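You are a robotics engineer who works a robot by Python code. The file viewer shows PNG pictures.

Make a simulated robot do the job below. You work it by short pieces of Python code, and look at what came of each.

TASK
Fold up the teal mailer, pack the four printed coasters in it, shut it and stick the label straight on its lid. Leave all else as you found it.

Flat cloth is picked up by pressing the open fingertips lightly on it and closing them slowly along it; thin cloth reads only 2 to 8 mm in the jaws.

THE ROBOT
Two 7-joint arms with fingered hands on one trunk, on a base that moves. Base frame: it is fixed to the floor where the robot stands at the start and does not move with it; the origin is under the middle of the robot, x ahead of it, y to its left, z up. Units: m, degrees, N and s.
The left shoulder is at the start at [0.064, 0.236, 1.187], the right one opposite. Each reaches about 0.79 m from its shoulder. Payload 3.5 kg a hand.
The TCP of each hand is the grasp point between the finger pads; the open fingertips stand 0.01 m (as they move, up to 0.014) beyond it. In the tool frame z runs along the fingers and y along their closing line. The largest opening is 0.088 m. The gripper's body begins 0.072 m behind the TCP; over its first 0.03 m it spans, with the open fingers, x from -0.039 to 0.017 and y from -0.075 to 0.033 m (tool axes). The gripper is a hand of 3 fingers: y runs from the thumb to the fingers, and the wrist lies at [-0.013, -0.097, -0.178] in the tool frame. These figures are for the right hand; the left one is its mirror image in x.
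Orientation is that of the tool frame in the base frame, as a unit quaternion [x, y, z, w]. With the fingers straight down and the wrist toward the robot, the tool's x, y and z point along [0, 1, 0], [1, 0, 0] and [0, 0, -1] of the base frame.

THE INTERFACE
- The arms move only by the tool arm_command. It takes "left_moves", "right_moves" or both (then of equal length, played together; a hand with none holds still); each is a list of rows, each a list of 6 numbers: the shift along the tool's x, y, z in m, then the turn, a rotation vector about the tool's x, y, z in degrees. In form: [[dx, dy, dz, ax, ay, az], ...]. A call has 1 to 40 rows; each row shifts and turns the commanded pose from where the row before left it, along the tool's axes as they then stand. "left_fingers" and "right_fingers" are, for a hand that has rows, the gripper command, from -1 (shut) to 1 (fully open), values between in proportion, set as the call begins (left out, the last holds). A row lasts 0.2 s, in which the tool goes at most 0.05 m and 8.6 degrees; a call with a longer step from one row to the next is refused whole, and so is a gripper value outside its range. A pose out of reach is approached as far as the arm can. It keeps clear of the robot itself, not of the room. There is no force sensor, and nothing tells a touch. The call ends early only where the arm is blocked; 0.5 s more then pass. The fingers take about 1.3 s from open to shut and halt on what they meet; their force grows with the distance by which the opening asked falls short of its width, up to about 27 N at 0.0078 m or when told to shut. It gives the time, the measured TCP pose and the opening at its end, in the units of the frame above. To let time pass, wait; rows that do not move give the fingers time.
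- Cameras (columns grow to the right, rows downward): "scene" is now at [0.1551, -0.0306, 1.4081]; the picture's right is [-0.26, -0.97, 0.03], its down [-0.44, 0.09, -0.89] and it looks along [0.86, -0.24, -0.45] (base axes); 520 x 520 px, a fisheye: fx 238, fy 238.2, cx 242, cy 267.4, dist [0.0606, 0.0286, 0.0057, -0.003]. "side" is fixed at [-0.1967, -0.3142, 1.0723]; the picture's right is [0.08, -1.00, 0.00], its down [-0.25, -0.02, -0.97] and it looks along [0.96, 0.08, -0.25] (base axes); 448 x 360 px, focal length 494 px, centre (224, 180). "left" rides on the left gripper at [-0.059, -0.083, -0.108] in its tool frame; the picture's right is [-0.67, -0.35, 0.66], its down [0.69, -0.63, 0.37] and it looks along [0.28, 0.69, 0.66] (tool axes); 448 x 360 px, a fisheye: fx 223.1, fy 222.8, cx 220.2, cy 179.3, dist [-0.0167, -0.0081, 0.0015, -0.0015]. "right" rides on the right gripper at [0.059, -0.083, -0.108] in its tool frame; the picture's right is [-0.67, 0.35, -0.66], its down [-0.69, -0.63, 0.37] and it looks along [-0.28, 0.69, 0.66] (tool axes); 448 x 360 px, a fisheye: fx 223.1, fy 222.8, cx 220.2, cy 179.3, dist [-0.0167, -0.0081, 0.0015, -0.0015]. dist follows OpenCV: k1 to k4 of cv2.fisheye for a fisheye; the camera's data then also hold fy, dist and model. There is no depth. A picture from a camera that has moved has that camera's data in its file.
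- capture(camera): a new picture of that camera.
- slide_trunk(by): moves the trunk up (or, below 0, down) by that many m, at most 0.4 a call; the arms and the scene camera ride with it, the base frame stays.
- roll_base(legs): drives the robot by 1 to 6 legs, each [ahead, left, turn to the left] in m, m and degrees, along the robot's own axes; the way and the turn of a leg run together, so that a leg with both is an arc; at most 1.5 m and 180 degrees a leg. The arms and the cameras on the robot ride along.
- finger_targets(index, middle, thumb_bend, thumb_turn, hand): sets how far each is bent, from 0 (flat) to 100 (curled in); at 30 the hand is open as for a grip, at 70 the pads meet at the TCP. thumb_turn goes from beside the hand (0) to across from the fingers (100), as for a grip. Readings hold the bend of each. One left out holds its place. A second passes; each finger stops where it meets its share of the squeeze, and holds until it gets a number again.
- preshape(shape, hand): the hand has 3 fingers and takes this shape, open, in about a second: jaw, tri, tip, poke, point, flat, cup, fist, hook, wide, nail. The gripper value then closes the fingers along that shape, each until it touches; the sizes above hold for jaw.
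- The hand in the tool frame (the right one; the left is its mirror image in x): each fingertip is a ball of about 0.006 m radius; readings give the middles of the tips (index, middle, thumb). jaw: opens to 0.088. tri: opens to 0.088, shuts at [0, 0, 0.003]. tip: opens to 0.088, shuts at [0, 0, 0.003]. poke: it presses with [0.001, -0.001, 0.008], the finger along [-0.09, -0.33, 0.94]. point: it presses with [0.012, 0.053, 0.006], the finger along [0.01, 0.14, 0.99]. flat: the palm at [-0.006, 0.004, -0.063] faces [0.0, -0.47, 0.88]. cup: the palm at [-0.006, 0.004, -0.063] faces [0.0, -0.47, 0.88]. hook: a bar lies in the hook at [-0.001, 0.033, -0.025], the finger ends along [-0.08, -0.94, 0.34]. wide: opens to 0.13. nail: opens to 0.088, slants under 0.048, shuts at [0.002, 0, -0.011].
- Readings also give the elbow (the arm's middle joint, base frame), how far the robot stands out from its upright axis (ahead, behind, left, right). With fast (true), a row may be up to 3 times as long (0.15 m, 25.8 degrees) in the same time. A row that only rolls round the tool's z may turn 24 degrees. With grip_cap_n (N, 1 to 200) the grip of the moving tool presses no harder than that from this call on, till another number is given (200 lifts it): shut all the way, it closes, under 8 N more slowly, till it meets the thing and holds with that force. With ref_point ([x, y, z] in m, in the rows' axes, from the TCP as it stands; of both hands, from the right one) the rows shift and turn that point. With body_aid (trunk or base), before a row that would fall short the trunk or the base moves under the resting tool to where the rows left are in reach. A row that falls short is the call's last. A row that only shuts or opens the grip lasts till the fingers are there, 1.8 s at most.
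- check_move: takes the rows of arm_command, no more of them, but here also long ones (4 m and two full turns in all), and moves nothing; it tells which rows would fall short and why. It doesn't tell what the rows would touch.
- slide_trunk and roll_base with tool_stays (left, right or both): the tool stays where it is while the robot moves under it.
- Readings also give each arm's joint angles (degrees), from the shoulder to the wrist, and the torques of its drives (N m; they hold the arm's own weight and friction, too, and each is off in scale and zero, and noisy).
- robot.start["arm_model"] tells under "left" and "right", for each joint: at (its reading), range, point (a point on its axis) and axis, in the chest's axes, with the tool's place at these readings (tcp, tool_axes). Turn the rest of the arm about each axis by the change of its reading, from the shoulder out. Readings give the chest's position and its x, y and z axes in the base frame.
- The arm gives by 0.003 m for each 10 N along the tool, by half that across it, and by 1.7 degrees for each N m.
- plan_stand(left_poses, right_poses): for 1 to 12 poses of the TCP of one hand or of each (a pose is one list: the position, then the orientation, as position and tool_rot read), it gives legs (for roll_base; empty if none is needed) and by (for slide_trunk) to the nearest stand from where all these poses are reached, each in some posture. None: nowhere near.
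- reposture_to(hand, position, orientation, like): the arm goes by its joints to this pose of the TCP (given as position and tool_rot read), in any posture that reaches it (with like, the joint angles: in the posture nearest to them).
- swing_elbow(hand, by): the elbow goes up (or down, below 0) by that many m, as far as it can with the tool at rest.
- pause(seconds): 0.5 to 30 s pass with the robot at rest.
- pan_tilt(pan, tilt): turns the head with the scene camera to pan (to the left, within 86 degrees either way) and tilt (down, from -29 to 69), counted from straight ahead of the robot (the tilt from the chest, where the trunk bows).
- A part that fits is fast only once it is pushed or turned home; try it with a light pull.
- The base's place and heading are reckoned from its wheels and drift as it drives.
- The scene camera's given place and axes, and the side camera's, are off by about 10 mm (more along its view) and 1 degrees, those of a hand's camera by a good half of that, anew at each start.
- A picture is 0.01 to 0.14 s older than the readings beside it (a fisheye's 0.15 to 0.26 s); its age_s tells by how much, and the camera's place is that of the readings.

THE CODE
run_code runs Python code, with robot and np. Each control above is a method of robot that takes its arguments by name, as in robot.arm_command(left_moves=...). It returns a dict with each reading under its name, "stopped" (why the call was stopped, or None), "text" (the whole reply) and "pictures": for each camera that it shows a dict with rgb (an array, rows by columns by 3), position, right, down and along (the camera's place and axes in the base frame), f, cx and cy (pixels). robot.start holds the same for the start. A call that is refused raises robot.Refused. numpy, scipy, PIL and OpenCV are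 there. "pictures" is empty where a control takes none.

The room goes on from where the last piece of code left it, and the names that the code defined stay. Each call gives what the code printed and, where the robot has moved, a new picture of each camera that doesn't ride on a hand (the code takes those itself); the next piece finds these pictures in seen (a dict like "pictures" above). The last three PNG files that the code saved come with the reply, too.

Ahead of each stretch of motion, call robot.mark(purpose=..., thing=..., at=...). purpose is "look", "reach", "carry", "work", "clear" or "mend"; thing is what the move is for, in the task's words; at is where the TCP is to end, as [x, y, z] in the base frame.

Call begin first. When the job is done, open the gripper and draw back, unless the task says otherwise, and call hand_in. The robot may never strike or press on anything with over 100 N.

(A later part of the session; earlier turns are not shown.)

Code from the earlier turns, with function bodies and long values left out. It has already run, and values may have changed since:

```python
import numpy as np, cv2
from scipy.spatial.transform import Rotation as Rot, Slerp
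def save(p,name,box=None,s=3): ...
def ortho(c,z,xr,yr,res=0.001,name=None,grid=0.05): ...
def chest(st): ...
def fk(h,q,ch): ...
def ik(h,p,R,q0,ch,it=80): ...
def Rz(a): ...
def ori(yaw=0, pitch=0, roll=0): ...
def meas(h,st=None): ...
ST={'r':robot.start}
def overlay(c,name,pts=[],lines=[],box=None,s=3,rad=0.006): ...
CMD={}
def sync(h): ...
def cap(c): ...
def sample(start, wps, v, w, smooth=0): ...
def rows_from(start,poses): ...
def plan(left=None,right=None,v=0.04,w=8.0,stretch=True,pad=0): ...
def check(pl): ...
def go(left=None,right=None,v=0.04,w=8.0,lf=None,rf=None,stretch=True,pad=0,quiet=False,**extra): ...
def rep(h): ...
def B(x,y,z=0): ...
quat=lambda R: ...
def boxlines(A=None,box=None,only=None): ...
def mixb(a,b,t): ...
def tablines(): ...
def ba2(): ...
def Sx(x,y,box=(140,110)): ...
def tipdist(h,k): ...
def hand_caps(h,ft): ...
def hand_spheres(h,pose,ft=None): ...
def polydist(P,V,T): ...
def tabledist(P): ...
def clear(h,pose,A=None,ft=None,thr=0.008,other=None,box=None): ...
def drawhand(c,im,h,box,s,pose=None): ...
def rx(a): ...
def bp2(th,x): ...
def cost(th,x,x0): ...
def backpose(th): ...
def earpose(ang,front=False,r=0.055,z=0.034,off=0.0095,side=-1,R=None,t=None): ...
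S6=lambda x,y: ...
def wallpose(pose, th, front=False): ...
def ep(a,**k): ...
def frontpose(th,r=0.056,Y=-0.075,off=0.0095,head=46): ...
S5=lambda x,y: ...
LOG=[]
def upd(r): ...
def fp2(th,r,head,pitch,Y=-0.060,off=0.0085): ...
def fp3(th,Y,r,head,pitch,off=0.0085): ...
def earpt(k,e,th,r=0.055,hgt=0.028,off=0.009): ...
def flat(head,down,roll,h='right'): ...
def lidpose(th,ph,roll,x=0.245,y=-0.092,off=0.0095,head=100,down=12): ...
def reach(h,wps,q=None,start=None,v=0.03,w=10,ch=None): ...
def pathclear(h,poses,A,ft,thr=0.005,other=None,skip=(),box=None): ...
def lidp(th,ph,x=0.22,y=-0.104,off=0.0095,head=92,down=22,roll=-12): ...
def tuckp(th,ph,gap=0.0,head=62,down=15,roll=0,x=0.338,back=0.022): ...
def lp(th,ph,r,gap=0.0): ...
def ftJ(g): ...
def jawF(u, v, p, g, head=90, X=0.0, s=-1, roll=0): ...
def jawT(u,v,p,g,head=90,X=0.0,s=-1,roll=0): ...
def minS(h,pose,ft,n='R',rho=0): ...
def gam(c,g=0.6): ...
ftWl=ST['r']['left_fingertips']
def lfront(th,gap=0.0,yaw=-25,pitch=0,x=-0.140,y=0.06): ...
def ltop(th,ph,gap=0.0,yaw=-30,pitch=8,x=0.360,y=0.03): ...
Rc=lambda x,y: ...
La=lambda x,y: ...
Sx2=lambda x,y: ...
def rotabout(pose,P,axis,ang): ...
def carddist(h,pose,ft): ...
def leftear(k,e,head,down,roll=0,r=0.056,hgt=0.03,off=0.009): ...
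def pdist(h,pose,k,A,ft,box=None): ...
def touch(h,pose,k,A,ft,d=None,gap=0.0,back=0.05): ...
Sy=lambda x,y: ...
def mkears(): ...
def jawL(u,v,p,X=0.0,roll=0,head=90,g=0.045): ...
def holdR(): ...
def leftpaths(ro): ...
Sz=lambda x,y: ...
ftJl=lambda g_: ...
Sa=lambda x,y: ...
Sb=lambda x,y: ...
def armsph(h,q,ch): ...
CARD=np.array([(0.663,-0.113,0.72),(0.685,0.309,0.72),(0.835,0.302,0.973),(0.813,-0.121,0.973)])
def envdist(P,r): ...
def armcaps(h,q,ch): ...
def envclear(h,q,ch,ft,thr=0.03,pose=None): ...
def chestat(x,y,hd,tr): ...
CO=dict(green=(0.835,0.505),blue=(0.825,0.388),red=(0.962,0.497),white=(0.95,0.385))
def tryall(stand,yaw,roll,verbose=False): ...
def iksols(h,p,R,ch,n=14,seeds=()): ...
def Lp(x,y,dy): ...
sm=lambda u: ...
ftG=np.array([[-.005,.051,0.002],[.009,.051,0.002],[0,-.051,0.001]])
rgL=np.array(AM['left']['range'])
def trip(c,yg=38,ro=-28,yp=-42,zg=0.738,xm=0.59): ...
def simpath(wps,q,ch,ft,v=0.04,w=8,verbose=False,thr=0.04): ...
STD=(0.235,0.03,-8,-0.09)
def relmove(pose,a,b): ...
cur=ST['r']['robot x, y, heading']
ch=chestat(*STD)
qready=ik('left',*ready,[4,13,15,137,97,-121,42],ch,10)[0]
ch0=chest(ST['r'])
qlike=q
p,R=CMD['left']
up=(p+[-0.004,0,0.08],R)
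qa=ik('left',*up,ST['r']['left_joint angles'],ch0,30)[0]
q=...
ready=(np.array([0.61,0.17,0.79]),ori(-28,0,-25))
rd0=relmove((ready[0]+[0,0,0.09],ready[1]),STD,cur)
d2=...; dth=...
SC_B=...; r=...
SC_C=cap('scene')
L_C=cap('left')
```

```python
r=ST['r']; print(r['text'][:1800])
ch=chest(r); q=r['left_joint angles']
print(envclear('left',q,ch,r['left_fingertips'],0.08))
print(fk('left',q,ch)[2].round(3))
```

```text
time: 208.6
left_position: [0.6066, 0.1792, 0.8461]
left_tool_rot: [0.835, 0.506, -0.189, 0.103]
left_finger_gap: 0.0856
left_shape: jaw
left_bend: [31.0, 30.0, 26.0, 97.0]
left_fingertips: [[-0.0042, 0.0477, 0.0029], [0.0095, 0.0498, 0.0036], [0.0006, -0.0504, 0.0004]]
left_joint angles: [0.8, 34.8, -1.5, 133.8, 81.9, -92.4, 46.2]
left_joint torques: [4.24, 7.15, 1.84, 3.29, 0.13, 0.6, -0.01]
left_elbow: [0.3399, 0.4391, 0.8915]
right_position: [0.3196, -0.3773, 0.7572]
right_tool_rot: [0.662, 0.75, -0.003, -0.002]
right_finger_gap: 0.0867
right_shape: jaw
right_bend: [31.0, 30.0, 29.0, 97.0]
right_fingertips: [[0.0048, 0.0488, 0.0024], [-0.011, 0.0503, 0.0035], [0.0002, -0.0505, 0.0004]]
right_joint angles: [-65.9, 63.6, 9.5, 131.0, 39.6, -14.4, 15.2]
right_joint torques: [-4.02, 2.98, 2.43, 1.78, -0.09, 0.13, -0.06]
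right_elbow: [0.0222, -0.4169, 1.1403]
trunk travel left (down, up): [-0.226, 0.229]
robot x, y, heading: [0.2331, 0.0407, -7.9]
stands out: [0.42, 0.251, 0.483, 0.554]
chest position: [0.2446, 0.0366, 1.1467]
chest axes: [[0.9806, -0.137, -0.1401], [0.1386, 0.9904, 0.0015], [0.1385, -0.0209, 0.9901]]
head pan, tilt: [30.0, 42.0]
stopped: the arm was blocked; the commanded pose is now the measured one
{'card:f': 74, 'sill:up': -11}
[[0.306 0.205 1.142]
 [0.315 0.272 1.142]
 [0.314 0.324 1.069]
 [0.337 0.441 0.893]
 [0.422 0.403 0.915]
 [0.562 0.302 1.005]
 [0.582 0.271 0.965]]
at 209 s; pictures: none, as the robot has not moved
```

```python
def ik0(h,p,R,q0,ch,it=30,W=None):
    q=np.array(q0,float); W=np.ones(7) if W is None else W
    for k in range(it):
        pp,RR,pts,axs=fk(h,q,ch)
        e=np.r_[p-pp,0.2*Rot.from_matrix(R@RR.T).as_rotvec()]
        if np.linalg.norm(e)<1e-4: break
        J=np.r_[np.cross(axs,pp-pts).T,0.2*axs.T]; Jw=J*W
        dq=W*(Jw.T@np.linalg.solve(Jw@Jw.T+1e-5*np.eye(6),e)); n=np.abs(dq).max()
        if n>0.1: dq*=0.1/n
        q=q+np.degrees(dq)
    return q,pts
for h in ('left','right'):
  for a,b in zip(LOG[:-1],LOG[1:]):
    qa,qb=np.array(a[h+'_joint angles']),np.array(b[h+'_joint angles'])
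    if np.abs(qa-qb).max()<3: continue
    pb=fk(h,qb,chest(b)); q,pts=ik0(h,pb[0],pb[1],qa,chest(b),200)
    print(h,'%.1f dt %.1f'%(b['time'],b['time']-a['time']),qa.round().astype(int),'->',qb.round().astype(int),'dev',(qb-q).round().astype(int),'el',((pb[2][3]-pts[3])*1e3).round().astype(int))
```

```text
left 109.1 dt 3.4 [ 64  18 -59  84  85 -68  -5] -> [ 54  17 -61 102  46 -87  67] dev [ 3  2 -4  0  1  2  4] el [14  6 13]
left 134.5 dt 2.5 [ 54  17 -61 102  45 -86  66] -> [  58   12  -61  109   54 -114   96] dev [ 6  4 -5  0  4  3  7] el [27 12 25]
left 139.9 dt 5.4 [  58   12  -61  109   54 -114   96] -> [  89   22  -47  121  109 -139  122] dev [ 3  4 -3  0 -3  9 -4] el [ 5 12 22]
left 146.8 dt 2.9 [  89   22  -46  120  109 -139  121] -> [ 47  14 -50 100  54 -84  34] dev [-2 -2  3  0 -1 -2 -2] el [-10  -7  -9]
left 153.5 dt 3.0 [ 47  14 -50 100  53 -83  34] -> [ 32  44 -15 108 101 -90 -10] dev [ -5 -11  12   0  -2 -16   3] el [-11 -34 -47]
left 160.2 dt 5.8 [ 32  44 -15 108 101 -90 -10] -> [-12  31 -11 134  81 -72 -29] dev [ 0 -1  0  0  0 -1  0] el [-1 -2 -1]
left 163.7 dt 3.5 [-12  31 -11 134  81 -72 -29] -> [ 12  34 -16 129  87 -94   1] dev [-1 -4  2  0  1 -4  0] el [ -7 -14 -10]
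left 166.1 dt 2.4 [ 12  34 -16 129  87 -94   1] -> [ -2  35   9 113 106 -85 -38] dev [ 0 -1  1  0  0 -2  0] el [ 0 -5 -3]
left 170.7 dt 1.7 [ -2  35   9 113 106 -85 -38] -> [  1  53 -12 105 110 -61 -46] dev [  1  20 -17   0   6  26  -7] el [13 69 64]
left 173.7 dt 3.0 [  1  53 -12 105 110 -61 -46] -> [-30  19 -27 122  51 -48 -38] dev [-2 -4  3  0  3 -3 -5] el [-10 -20  -1]
left 178.6 dt 4.9 [-30  19 -27 122  51 -48 -38] -> [-23  27 -32 109  90 -32 -78] dev [ -5  -7   8   0   0 -11   0] el [-27 -33  -6]
left 184.6 dt 5.1 [-23  27 -32 109  90 -32 -78] -> [  -8   12  -26  103  118  -36 -106] dev [ 1  1 -1  0  1  2 -1] el [3 6 0]
left 186.7 dt 2.1 [  -8   12  -26  103  118  -36 -106] -> [  3  13 -32 112  49 -54 -31] dev [ 2  4 -3  0 -2  3  4] el [11 18  3]
left 188.2 dt 1.5 [  3  13 -32 112  49 -54 -31] -> [ 15  13 -38 106  49 -74  -8] dev [ 4  6 -5  0  0  4  6] el [21 26  7]
left 191.4 dt 3.2 [ 15  13 -38 106  49 -74  -8] -> [ 14  17 -36 106  57 -70 -13] dev [0 0 0 0 0 0 0] el [-2 -2 -1]
left 193.4 dt 2.0 [ 14  17 -36 106  57 -70 -13] -> [ 11  18 -35 106  59 -62 -21] dev [0 0 0 0 0 0 0] el [0 0 0]
left 195.0 dt 1.6 [ 11  18 -35 106  59 -62 -21] -> [ 19  13 -38 104  54 -88   0] dev [0 0 0 0 0 0 0] el [-1 -1  0]
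left 198.8 dt 3.8 [ 19  13 -38 104  54 -88   0] -> [ 22  40 -21  90  99 -91 -46] dev [0 0 0 0 0 0 0] el [ 0 -1 -1]
left 201.6 dt 1.1 [ 22  39 -20  91  99 -92 -45] -> [ 25  48 -20 103 108 -96 -33] dev [ 0  1 -1  0  0  1  0] el [1 3 3]
left 203.2 dt 1.6 [ 25  48 -20 103 108 -96 -33] -> [   1   16    8  132   86 -113   42] dev [  0 -32  17   0   6 -36  -5] el [  -9 -136  -84]
left 208.6 dt 1.2 [   1   16    7  133   85 -113   43] -> [  1  35  -2 134  82 -92  46] dev [-1 18 -9  0 -3 21  3] el [12 82 40]
right 97.4 dt 1.0 [-23  40   0 144  62 -63   3] -> [-16  43  -2 143  64 -72  11] dev [0 0 0 0 0 0 0] el [ 0 -1  1]
right 99.7 dt 2.3 [-16  43  -2 143  64 -72  11] -> [ -8  47  -4 142  68 -80  20] dev [0 0 0 0 0 0 0] el [ 0 -1  1]
right 102.1 dt 2.4 [ -8  47  -4 142  68 -80  20] -> [-33  53  18 120 120 -60 -57] dev [-1  2 -1  0  1  3 -2] el [ 3 -7 10]
right 105.7 dt 3.6 [-33  53  18 120 120 -60 -57] -> [ 31  72 -27 117 118 -96 -35] dev [ 0  0  1  0  0 -1  0] el [-1  1 -2]
right 109.1 dt 3.4 [ 31  72 -27 117 118 -96 -35] -> [ 70  50 -27  45 132 -94 -28] dev [0 0 0 0 0 0 0] el [0 0 0]
right 112.2 dt 3.1 [ 70  50 -27  45 132 -94 -28] -> [ -1  78  16 128 120 -61 -24] dev [ 1 -1  0  0  0 -1  1] el [ 0  1 -5]
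right 113.9 dt 1.7 [ -1  78  16 128 120 -61 -24] -> [ 38  77 -13 102 132 -73 -19] dev [0 0 0 0 0 0 0] el [ 0  0 -1]
right 118.0 dt 4.1 [ 38  77 -13 102 132 -73 -19] -> [ 48  73 -21  92 133 -77 -19] dev [ 0  1 -1  0  1  1 -1] el [-1 -1  4]
right 122.4 dt 4.4 [ 48  73 -21  92 133 -77 -19] -> [-33  40  20 120 126 -72 -62] dev [  3  -8   4   0  -3 -10   7] el [ -7  28 -32]
right 127.0 dt 3.7 [-33  40  20 120 125 -72 -62] -> [  4  32  13  91 155 -90 -83] dev [0 0 0 0 0 0 0] el [0 1 0]
right 130.3 dt 3.3 [  4  32  13  91 155 -90 -83] -> [ 11  49  -3 116 108 -76 -54] dev [0 0 0 0 0 0 0] el [0 0 0]
right 132.0 dt 1.7 [ 11  49  -3 116 108 -76 -54] -> [  6  40   7 106 136 -77 -72] dev [0 0 0 0 0 0 0] el [ 0 -1  0]
right 142.0 dt 2.1 [  5  40   7 107 135 -77 -72] -> [ 21  55 -14 112 111 -81 -45] dev [0 0 0 0 0 0 0] el [ 0  1 -1]
right 143.9 dt 1.9 [ 21  55 -14 112 111 -81 -45] -> [ 27  58 -19 109 114 -86 -39] dev [0 0 0 0 0 0 0] el [0 0 0]
right 146.8 dt 2.9 [ 27  58 -19 109 114 -86 -39] -> [ 27  57 -20 111 109 -84 -33] dev [0 0 0 0 0 0 0] el [0 0 0]
right 148.8 dt 2.0 [ 27  57 -20 111 109 -84 -33] -> [ 23  55 -15 108 117 -82 -42] dev [0 0 0 0 0 0 0] el [0 0 0]
right 150.5 dt 1.7 [ 23  55 -15 108 117 -82 -42] -> [ 32  58 -25 111 108 -89 -28] dev [ 0 -1  1  0  0 -1  0] el [-1  1 -3]
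right 166.1 dt 2.4 [ 32  58 -25 111 107 -89 -27] -> [ 19  53 -11 109 116 -79 -51] dev [0 0 0 0 0 0 0] el [0 0 0]
right 169.0 dt 2.9 [ 19  53 -11 109 116 -79 -51] -> [ 28  58 -19 110 116 -85 -39] dev [0 0 0 0 0 0 0] el [0 0 0]
right 170.7 dt 1.7 [ 28  58 -19 110 116 -85 -39] -> [ 33  60 -34 101 120 -77 -47] dev [  5   7 -10   0   3  10  -5] el [  9 -16  33]
right 173.7 dt 3.0 [ 33  60 -34 101 120 -77 -47] -> [ 28  45 -46  98  78 -56 -15] dev [ 1  1 -2  0  0  2  1] el [ 5 -4  6]
right 198.8 dt 3.8 [ 28  45 -46  98  78 -56 -14] -> [-66  65  10 131  41 -16  16] dev [ 0  0  0  0  1  0 -1] el [-1  0  0]
at 209 s; pictures: none, as the robot has not moved
```

```python
for a in LOG: print(a['time'],a.get('chest position'),a['left_elbow'],a['left_joint angles'][:4]) if 165<a['time']<175 else None
def P7(p,R): return [float(x) for x in p]+quat(R)
def chk(h,wps,v=0.1,w=20):
    f,T=sample(CMD[h],wps,v,w); n=int(np.ceil(T)); ps=[f(T*(i+1)/n) for i in range(n)]
    r=robot.check_move(**{h+'_moves':rows_from(CMD[h],ps)}); print(n,r['text'].split('\n')[0]); return r
for yp in (-30,-45,-60,-80):
    pl=(B(0,0,0.012),ori(yp,0,-28))
    chk('left',[(np.array([0.59,-0.1,0.84]),ori(yp,0,-28)),(B(0,0,0.11),pl[1]),pl])
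    print(robot.plan_stand(left_poses=[P7(*pl)])['text'].replace('\n',' | '))
    print(robot.plan_stand(left_poses=[P7(*pl),P7(np.r_[CO['red'],0.738],ori(38,0,-28))])['text'].replace('\n',' | '))
```

```text
166.1 [0.215, -0.4216, 1.0813] [0.2111, -0.0048, 0.8309] [-1.9, 35.1, 8.6, 112.9]
169.0 [0.215, -0.4215, 1.0813] [0.2111, -0.0048, 0.8309] [-2.0, 35.1, 8.6, 112.9]
170.7 [0.1796, -0.4213, 1.1767] [0.2254, 0.059, 0.9881] [0.7, 53.4, -12.3, 105.1]
173.7 [0.1751, -0.4219, 1.178] [0.0477, -0.1032, 0.9297] [-30.4, 19.2, -27.1, 122.5]
6 every row is in reach
legs: [] | by: -0.2
legs: [] | by: -0.2
6 every row is in reach
legs: [] | by: -0.2
legs: [] | by: -0.2
6 left hand would fall short: row 6 (row 6: the arm would meet the robot's body; short by 0.03 m and 0.0 degrees; the last pose is in reach with the trunk moved by -0.1 m; with body_aid the robot looks for a place from which the rows are in reach)
legs: [[0.0, -0.075, 0.0]] | by: -0.2
legs: [] | by: -0.2
6 left hand would fall short: row 5, 6 (row 5: the arm would meet the robot's body; short by 0.015 m and 0.0 degrees; the last pose is in reach with the trunk moved by -0.15 m; with body_aid the robot looks for a place from which the rows are in reach)
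legs: [[0.0, -0.075, 0.0]] | by: -0.2
legs: [] | by: -0.2
at 209 s; pictures: scene, side
```

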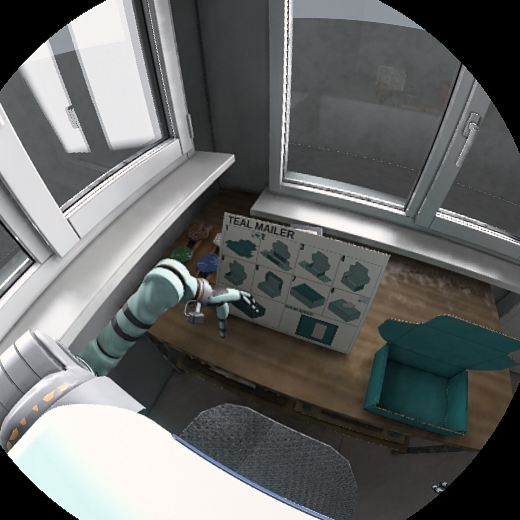

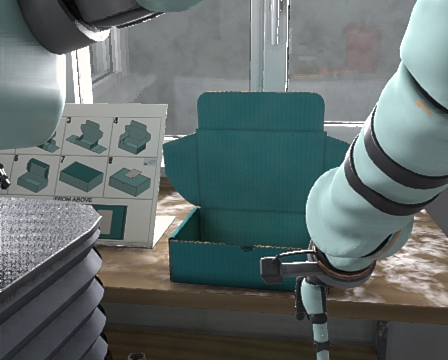

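```python
def G(c,g=0.6):
    x=gam(c,g); return x if isinstance(x,dict) else dict(c,rgb=x)
def silllines():
    L=[]
    for z in (0.976,1.003):
        xs=np.linspace(0.2,1.123,12); P=[np.array([x,0.391+0.055*(1.123-x),z]) for x in xs]; L+=list(zip(P[:-1],P[1:]))
    return L
cardl=[(CARD[i],CARD[(i+1)%4]) for i in range(4)]
overlay(G(SC_C),'a.png',[np.r_[CO[k],0.743] for k in CO],silllines()+cardl,(40,130,280,370),5)
overlay(G(SC_C),'b.png',[],cardl+boxlines(only=['base','F','Bk','lid','dL','dR','tuck','SL','SR']),(320,240,520,450),5)
ortho(G(SC_C),0.743,(0.72,1.08),(0.28,0.62),0.0004,'c.png',0.02);
```

```text
at 209 s; pictures: a.png, b.png, c.png
```

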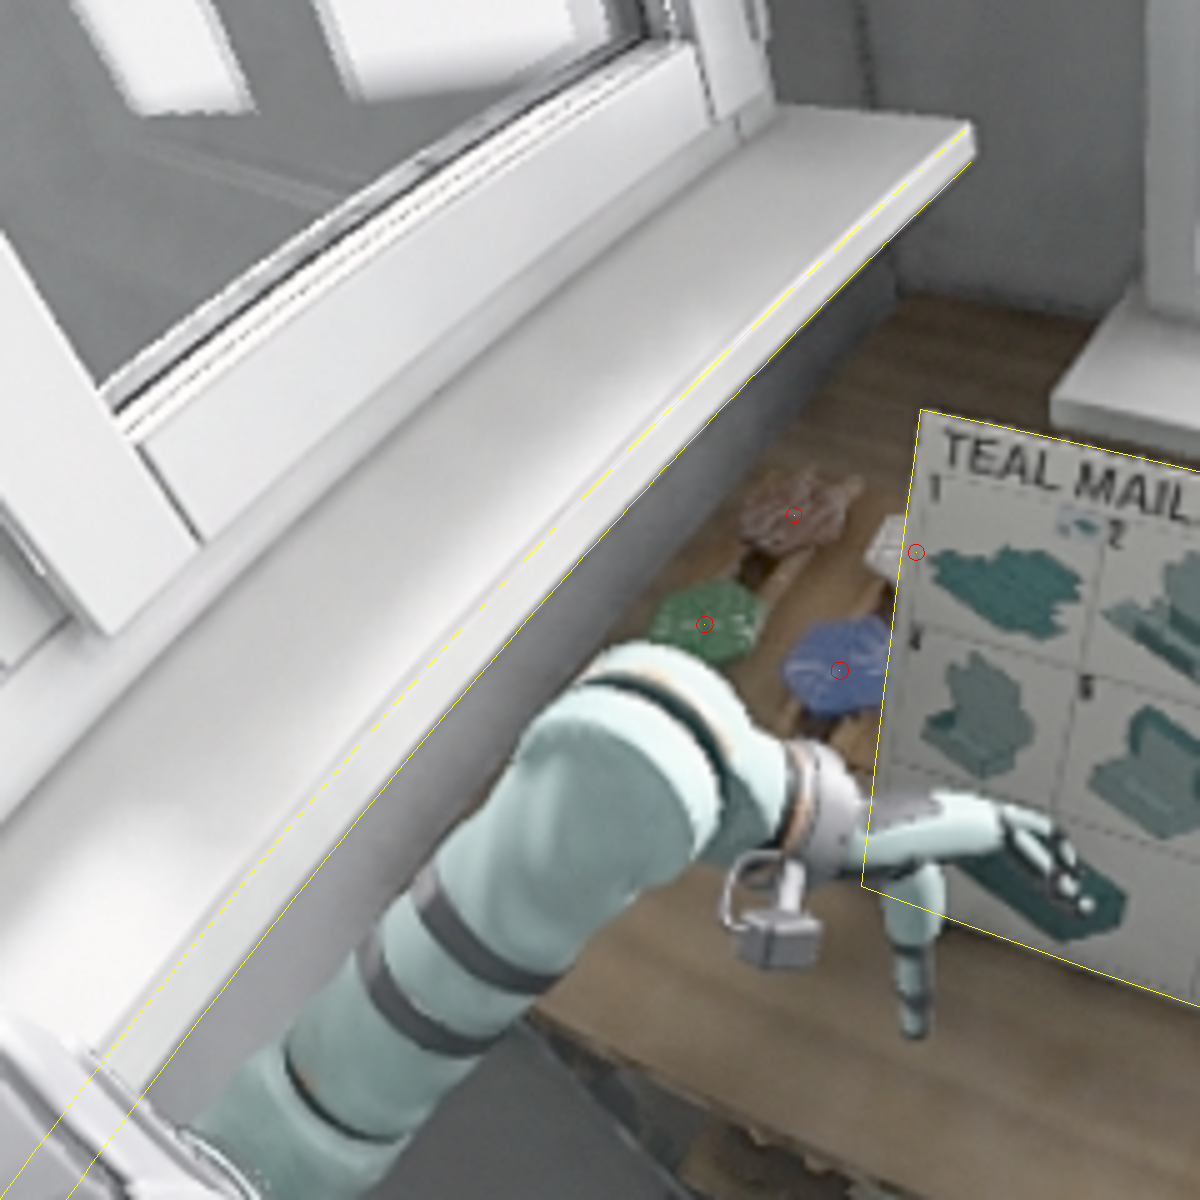

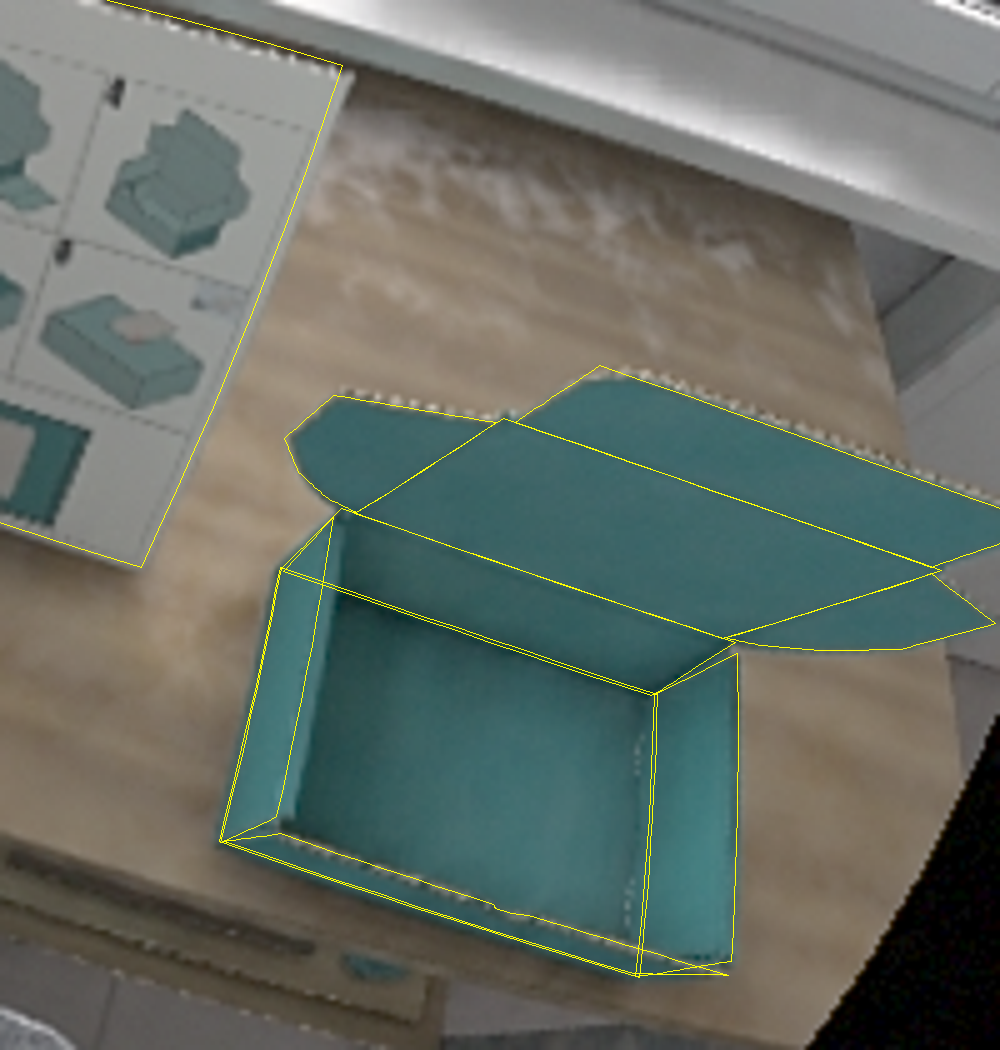

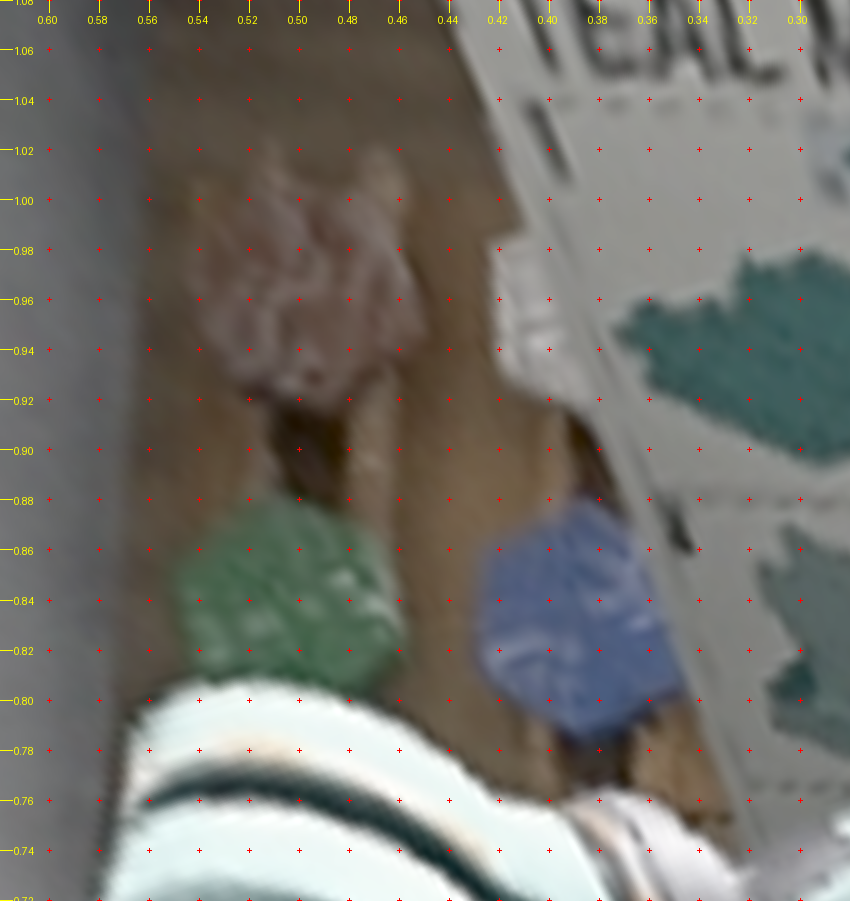

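```python
CO={'green':(0.834,0.503),'blue':(0.830,0.386),'red':(0.962,0.496),'white':(0.958,0.379)}; CY={'green':38,'blue':30,'red':41,'white':28}
def nullvec(h,q,ch):
    pp,RR,pts,axs=fk(h,q,ch); J=np.r_[np.cross(axs,pp-pts).T,0.2*axs.T]; return np.linalg.svd(J)[2][-1]
def setq2(h,q,ch,val,j=1):
    P=fk(h,q,ch)[:2]; q=np.array(q,float)
    for i in range(200):
        if abs(q[j]-val)<0.2: break
        n=nullvec(h,q,ch); 
        if abs(n[j])<0.03: break
        st=np.clip((val-q[j])/n[j],-3,3); q=ik0(h,*P,q+n*st,ch)[0]
    return q
def sim2(wps,q,ch,ft,v=0.04,w=8,verbose=False,thr=0.04,floor=13):
    f,T=sample(wps[0],wps[1:],v,w); n=int(np.ceil(T)); worst={}; mg=999; emax=0; Q=[]
    for i in range(n+1):
        p,R=f(T*i/n); q,pts=ik0('left',p,R,q,ch)
        if q[1]<floor and q[2]>-45: q=setq2('left',q,ch,floor)
        pp,_,pts,_=fk('left',q,ch); e=np.linalg.norm(pp-p); Q.append(q)
        m=np.minimum(q-rgL[:,0],rgL[:,1]-q); mg=min(mg,m.min()); emax=max(emax,e)
        cl=envclear('left',q,ch,ft,thr,(p,R))
        for k,d in cl.items(): worst[k]=min(worst.get(k,999),d)
        if verbose: print(i,p.round(3),q.round().astype(int),'el',pts[3].round(2),round(e,3),cl)
    return round(emax,3),round(mg),worst,np.array(Q)
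def lanein(k,ro=-28,z=0.757,zg=0.738):
    c=np.array(CO[k]); yg=CY[k]
    return [(np.array([0.61,0.22,0.775]),ori(-12,0,ro)),(np.array([0.635,0.32,z]),ori(15,0,ro)),(np.array([0.72,max(c[1]-0.07,0.39),z]),ori(yg-4,0,ro)),(np.r_[c,z],ori(yg,0,ro)),(np.r_[c,zg],ori(yg,0,ro))]
ch=chest(ST['r']); q13=setq2('left',ST['r']['left_joint angles'],ch,14); print(q13.round(),fk('left',q13,ch)[2][3])
for tr in (None,-0.06,-0.09):
  c_=ch if tr is None else chestat(0.2331,0.0407,-7.9,tr)
  for k in CO:
    q=setq2('left',ik0('left',*CMD['left'],q13,c_)[0],c_,14)
    e,mg,wo,Q=sim2([CMD['left']]+lanein(k),q,c_,ftWl,verbose=(k=='green' and tr is None)); print(tr,k,e,mg,wo,Q[-1].round(),fk('left',Q[-1],c_)[2][3].round(2))
```

```text
[   2.   14.    9.  134.   86. -116.   43.] [0.3251 0.3482 0.8497]
0 [0.607 0.179 0.846] [   2   14    8  133   85 -115   43] el [0.33 0.35 0.85] 0.0 {}
1 [0.608 0.199 0.812] [  -4   13    9  131   76 -102   35] el [0.29 0.35 0.85] 0.0 {}
2 [0.61  0.218 0.778] [-10  13   9 127  70 -88  30] el [0.26 0.35 0.86] 0.0 {'card:f': 25}
3 [0.617 0.247 0.77 ] [-12  13  12 126  66 -83  31] el [0.25 0.35 0.86] 0.0 {'card:f': 17}
4 [0.624 0.276 0.765] [-13  13  14 125  63 -79  34] el [0.24 0.36 0.86] 0.0 {'card:f': 11, 'sill:wrist': 34}
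5 [0.631 0.305 0.76 ] [-14  13  17 123  59 -75  37] el [0.24 0.36 0.86] 0.0 {'card:f': 9, 'sill:wrist': 29}
6 [0.646 0.335 0.757] [-12  13  20 120  56 -73  40] el [0.24 0.36 0.86] 0.0 {'card:f': 38, 'sill:wrist': 24}
7 [0.67  0.367 0.757] [ -9  14  23 116  55 -73  43] el [0.27 0.36 0.86] 0.0 {'sill:wrist': 19}
8 [0.694 0.398 0.757] [ -5  16  26 111  53 -73  45] el [0.29 0.37 0.86] 0.0 {'sill:wrist': 18}
9 [0.717 0.429 0.757] [  0  17  29 106  50 -72  47] el [0.31 0.38 0.86] 0.0 {'sill:wrist': 18}
10 [0.75  0.451 0.757] [  5  20  30  98  50 -71  47] el [0.35 0.39 0.86] 0.0 {'sill:wrist': 18}
11 [0.783 0.472 0.757] [ 11  24  30  89  49 -69  45] el [0.38 0.39 0.87] 0.0 {'sill:wrist': 18}
12 [0.817 0.492 0.757] [ 17  27  30  78  49 -66  42] el [0.42 0.4  0.89] 0.0 {'sill:up': 14, 'wall:f': 32}
13 [0.834 0.503 0.738] [ 21  29  30  69  48 -59  37] el [0.44 0.4  0.9 ] 0.0 {'sill:up': 9, 'wall:f': 20}
None green 0.0 11 {'card:f': 9, 'sill:wrist': 18, 'sill:up': 9, 'wall:f': 20} [ 21.  29.  30.  69.  48. -59.  37.] [0.44 0.4  0.9 ]
None blue 0.0 11 {'card:f': 8, 'sill:wrist': 18, 'card:cam': 21} [ 18.  19.  23.  83.  42. -65.  44.] [0.42 0.36 0.87]
None red 0.017 5 {'card:f': 8, 'sill:wrist': 18, 'sill:up': 4, 'wall:f': 20, 'sill:el': -42} [ 57.  38.  22.   7.  42. -30.  18.] [0.58 0.38 1.03]
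None white 0.0 11 {'card:f': 8, 'sill:wrist': 18, 'card:cam': 21, 'sill:el': 13} [ 49.  28.  18.  32.  43. -44.  25.] [0.56 0.35 0.97]
-0.06 green 0.0 4 {'card:f': 9, 'sill:wrist': 18, 'wall:f': 20, 'sill:up': 25} [ 20.  29.  32.  79.  50. -68.  43.] [0.44 0.41 0.86]
-0.06 blue 0.0 4 {'card:f': 8, 'sill:wrist': 18, 'card:cam': 21} [ 19.  20.  24.  92.  45. -74.  50.] [0.42 0.37 0.83]
-0.06 red 0.0 4 {'card:f': 8, 'sill:wrist': 18, 'wall:f': 20, 'sill:up': -12} [ 49.  37.  25.  33.  40. -47.  33.] [0.57 0.39 0.95]
-0.06 white 0.0 4 {'card:f': 8, 'sill:wrist': 18, 'card:cam': 21} [ 44.  27.  20.  53.  42. -58.  37.] [0.55 0.36 0.9 ]
-0.09 green 0.0 -1 {'card:f': 9, 'sill:wrist': 18, 'wall:f': 20} [ 21.  29.  35.  86.  52. -77.  48.] [0.44 0.41 0.82]
-0.09 blue 0.0 -1 {'card:f': 8, 'sill:wrist': 18, 'card:cam': 21} [ 20.  21.  26.  99.  48. -82.  54.] [0.43 0.37 0.8 ]
-0.09 red 0.0 -1 {'card:f': 8, 'sill:wrist': 18, 'wall:f': 20, 'sill:up': 18} [ 46.  36.  27.  48.  40. -59.  42.] [0.56 0.4  0.9 ]
-0.09 white 0.0 -1 {'card:f': 8, 'sill:wrist': 18, 'card:cam': 21} [ 43.  27.  22.  63.  43. -67.  43.] [0.55 0.36 0.86]
at 209 s; pictures: none, as the robot has not moved
```

```python
robot.mark(purpose='mend',thing='left elbow off the window sill',at=list(meas('left')[0]))
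r=upd(robot.swing_elbow(hand='left',by=-0.042)); print(r['stopped'],r['left_elbow'],r['left_joint angles'],r['left_joint torques'],r['chest position']); sync('left')
robot.mark(purpose='reach',thing='blue printed coaster',at=[0.83,0.386,0.738])
r=upd(robot.preshape(shape='wide',hand='left')); rep('left'); print(r['left_fingertips'],r['left_elbow'])
ch=chest(r); ro=-28
W=[(np.array([0.602,0.225,0.778]),ori(-12,0,ro)),(np.array([0.622,0.32,0.762]),ori(14,0,ro)),(np.array([0.69,0.378,0.76]),ori(27,0,ro)),(np.array([0.80,0.386,0.762]),ori(30,0,ro))]
e,mg,wo,Q=sim2([CMD['left']]+W,r['left_joint angles'],ch,ftWl,verbose=True)
PL=plan(left=W,v=0.04,w=8); check(PL);
```

```text
None [0.3245, 0.3499, 0.8539] [1.5, 15.0, 7.9, 133.4, 85.1, -113.7, 42.7] [3.9, 3.17, 0.15, 4.21, 0.2, 0.54, 0.05] [0.2465, 0.0371, 1.1488]
left t=210.6 p [0.6078 0.1804 0.8456] err mm [-0.3 -0.2 -0.1] rot [-0.1  0.1 -0. ] gap 0.1287 bend [13.0, 16.0, 0.0, 100.0] q [2, 15, 8, 133, 85, -114, 43]
[[-0.0048, 0.0703, -0.0107], [0.0097, 0.07, -0.0115], [0.0001, -0.07, -0.0122]] [0.3266, 0.3508, 0.8512]
0 [0.608 0.181 0.846] [   2   15    8  133   85 -114   43] el [0.33 0.35 0.85] 0.0 {}
1 [0.605 0.201 0.815] [  -5   13    9  131   77 -102   35] el [0.29 0.35 0.85] 0.0 {}
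2 [0.602 0.221 0.783] [-11  13  10 128  71 -89  29] el [0.25 0.35 0.86] 0.0 {'card:f': 34}
3 [0.607 0.248 0.774] [-14  13  12 127  68 -83  30] el [0.24 0.36 0.86] 0.0 {'card:f': 27, 'sill:wrist': 39}
4 [0.612 0.275 0.77 ] [-15  13  15 126  64 -79  32] el [0.23 0.36 0.87] 0.0 {'card:f': 23, 'sill:wrist': 30}
5 [0.618 0.302 0.765] [-16  13  17 125  61 -75  35] el [0.22 0.36 0.87] 0.0 {'card:f': 20, 'sill:wrist': 25}
6 [0.632 0.328 0.762] [-15  13  19 123  57 -73  39] el [0.23 0.36 0.87] 0.0 {'card:f': 33, 'sill:wrist': 21}
7 [0.66  0.353 0.761] [-11  13  22 119  55 -74  43] el [0.26 0.36 0.86] 0.0 {'sill:wrist': 17}
8 [0.689 0.377 0.76 ] [ -6  14  24 114  51 -74  46] el [0.28 0.36 0.86] 0.0 {'sill:wrist': 15}
9 [0.726 0.381 0.761] [  1  15  24 108  49 -74  47] el [0.32 0.36 0.86] 0.0 {'sill:wrist': 15}
10 [0.763 0.383 0.761] [  7  17  24 101  47 -73  48] el [0.36 0.36 0.86] 0.0 {'sill:wrist': 14}
11 [0.8   0.386 0.762] [ 13  18  24  94  45 -72  48] el [0.39 0.36 0.86] 0.0 {'sill:wrist': 13}
every row is in reach
left fingertips at the last pose, as now bent (base frame): [[0.861, 0.421, 0.774], [0.854, 0.432, 0.768], [0.737, 0.356, 0.773]]
at 211 s; pictures: scene, side
```

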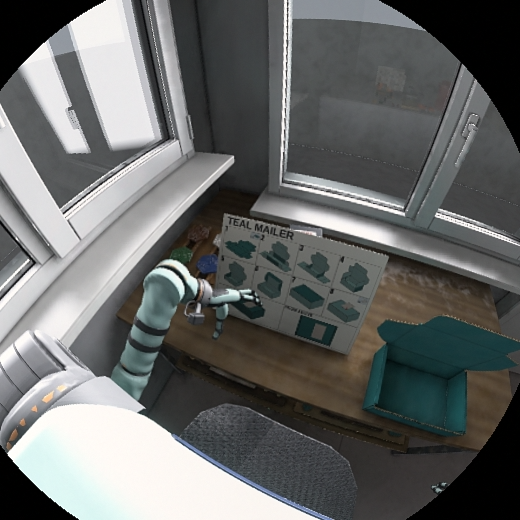

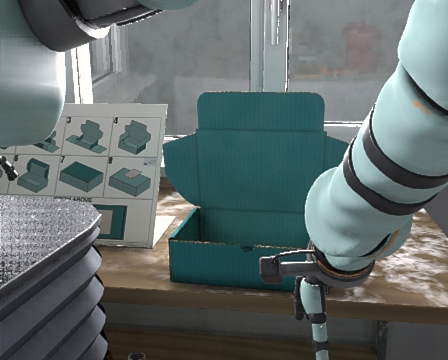

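```python
W=[(np.array([0.602,0.225,0.776]),ori(-12,0,ro)),(np.array([0.622,0.32,0.757]),ori(14,0,ro)),(np.array([0.685,0.376,0.756]),ori(27,0,ro)),(np.array([0.73,0.384,0.756]),ori(30,0,ro))]
go(left=W,v=0.035,w=7); r=ST['r']; print(r['left_elbow'],r['chest position'],envclear('left',r['left_joint angles'],chest(r),r['left_fingertips'],0.06))
L1=cap('left'); S1=cap('scene')
overlay(G(L1),'a.png',[np.r_[CO[k],0.743] for k in CO],[],None,2.5)
ortho(G(L1),0.743,(0.72,1.08),(0.28,0.62),0.0004,'b.png',0.02)
save(G(S1),'c.png',(40,130,300,390),4)
```

```text
left t=213.2 p [0.7304 0.385  0.7571] err mm [0.4 1.  1.1] rot [-0.1 -0.1  0.1] gap 0.1298 bend [13.0, 15.0, 0.0, 100.0] q [0, 16, 24, 107, 48, -72, 50]
[0.3229, 0.3661, 0.8527] [0.2464, 0.0371, 1.1487] {'card:th': 56, 'sill:wrist': 18}
at 213 s; pictures: scene, side, a.png, b.png, c.png
```

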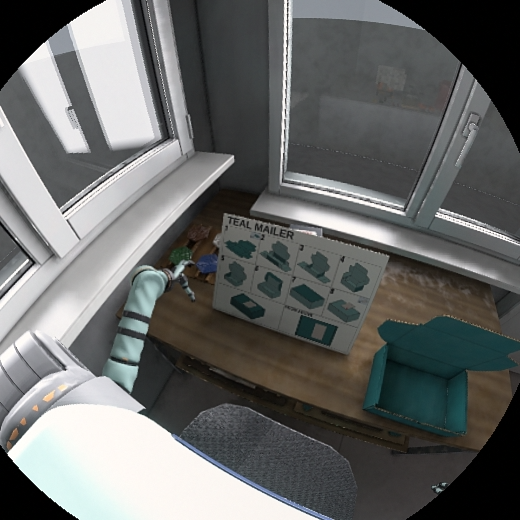

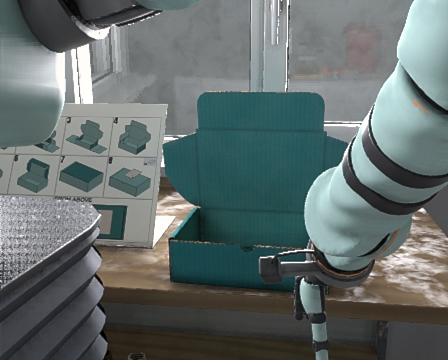

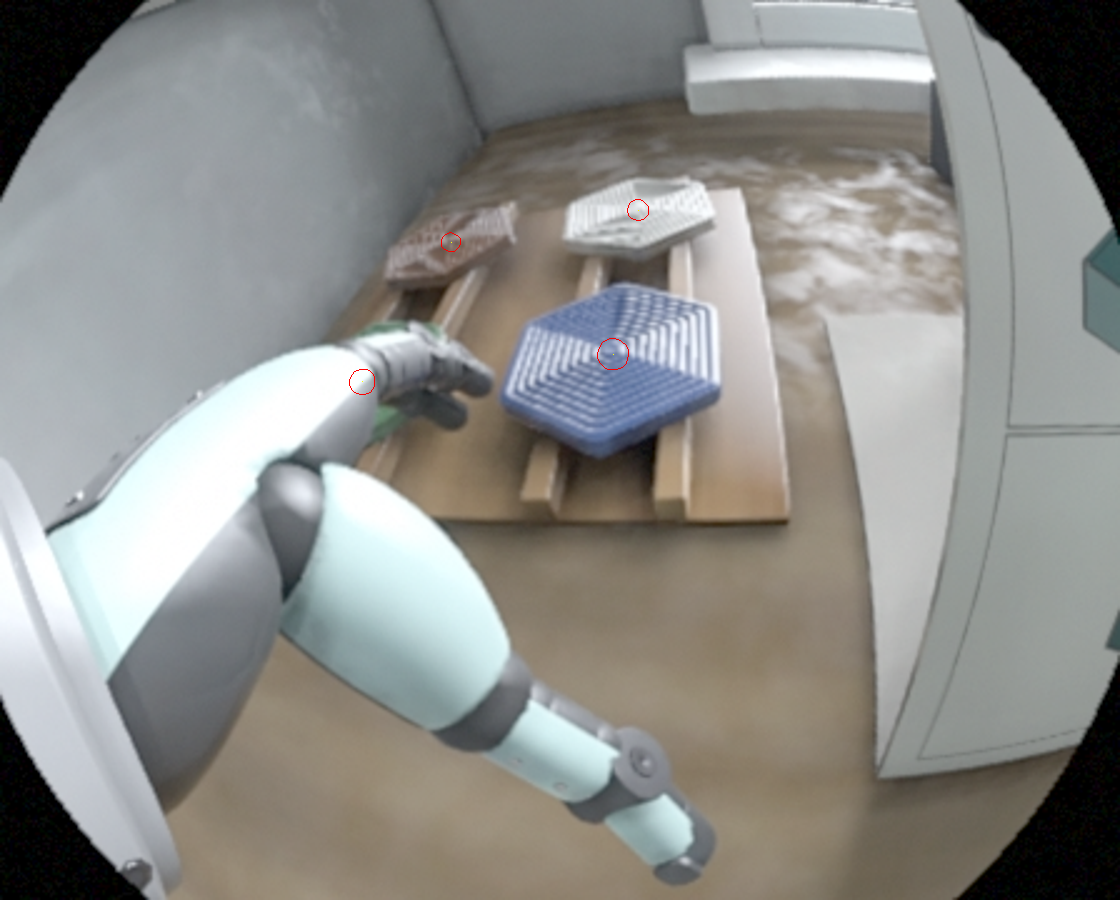

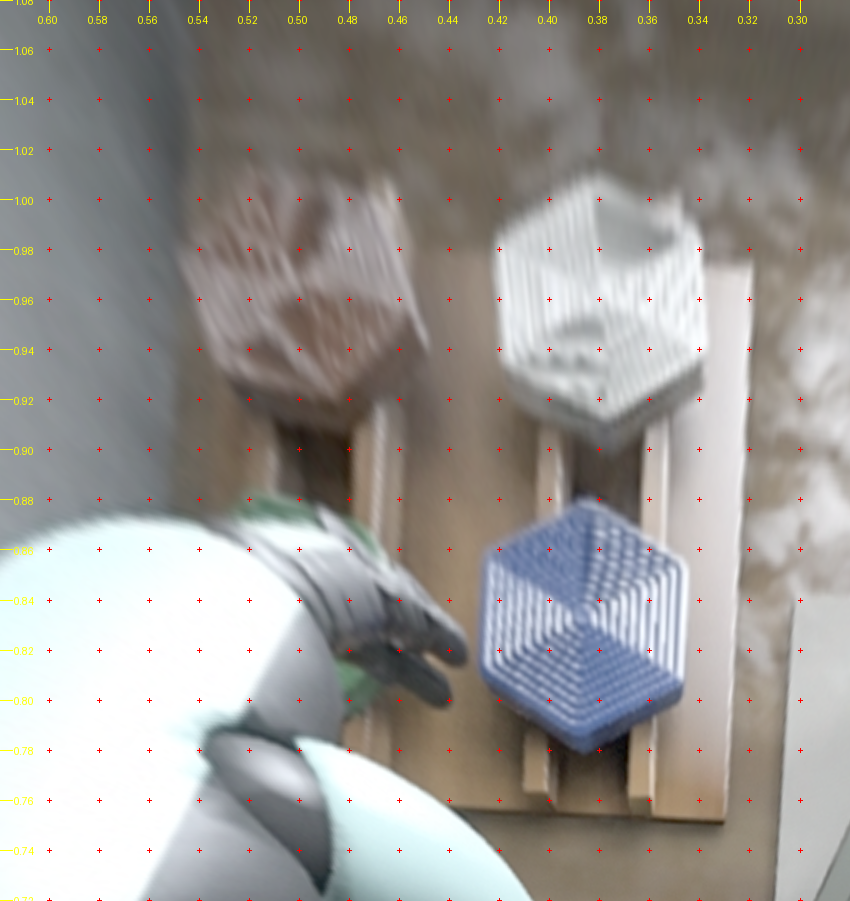

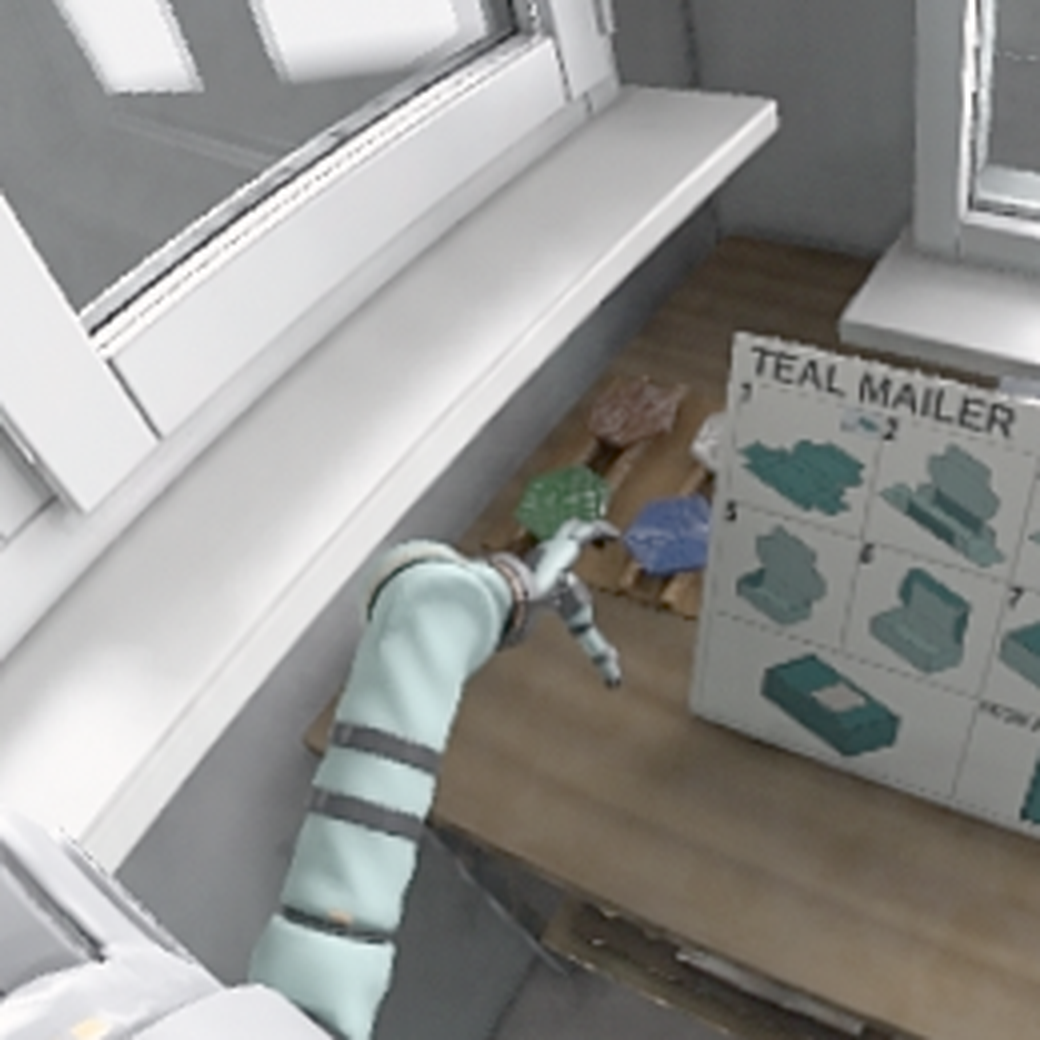

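```python
bx=(190,60,330,220); save(G(L1,0.8),'a.png',bx,7)
bs=(160,215,230,290); save(G(S1,0.6),'b.png',bs,14)
print(L1['position'])
```

```text
[0.6664 0.3488 0.8746]
at 213 s; pictures: a.png, b.png
```

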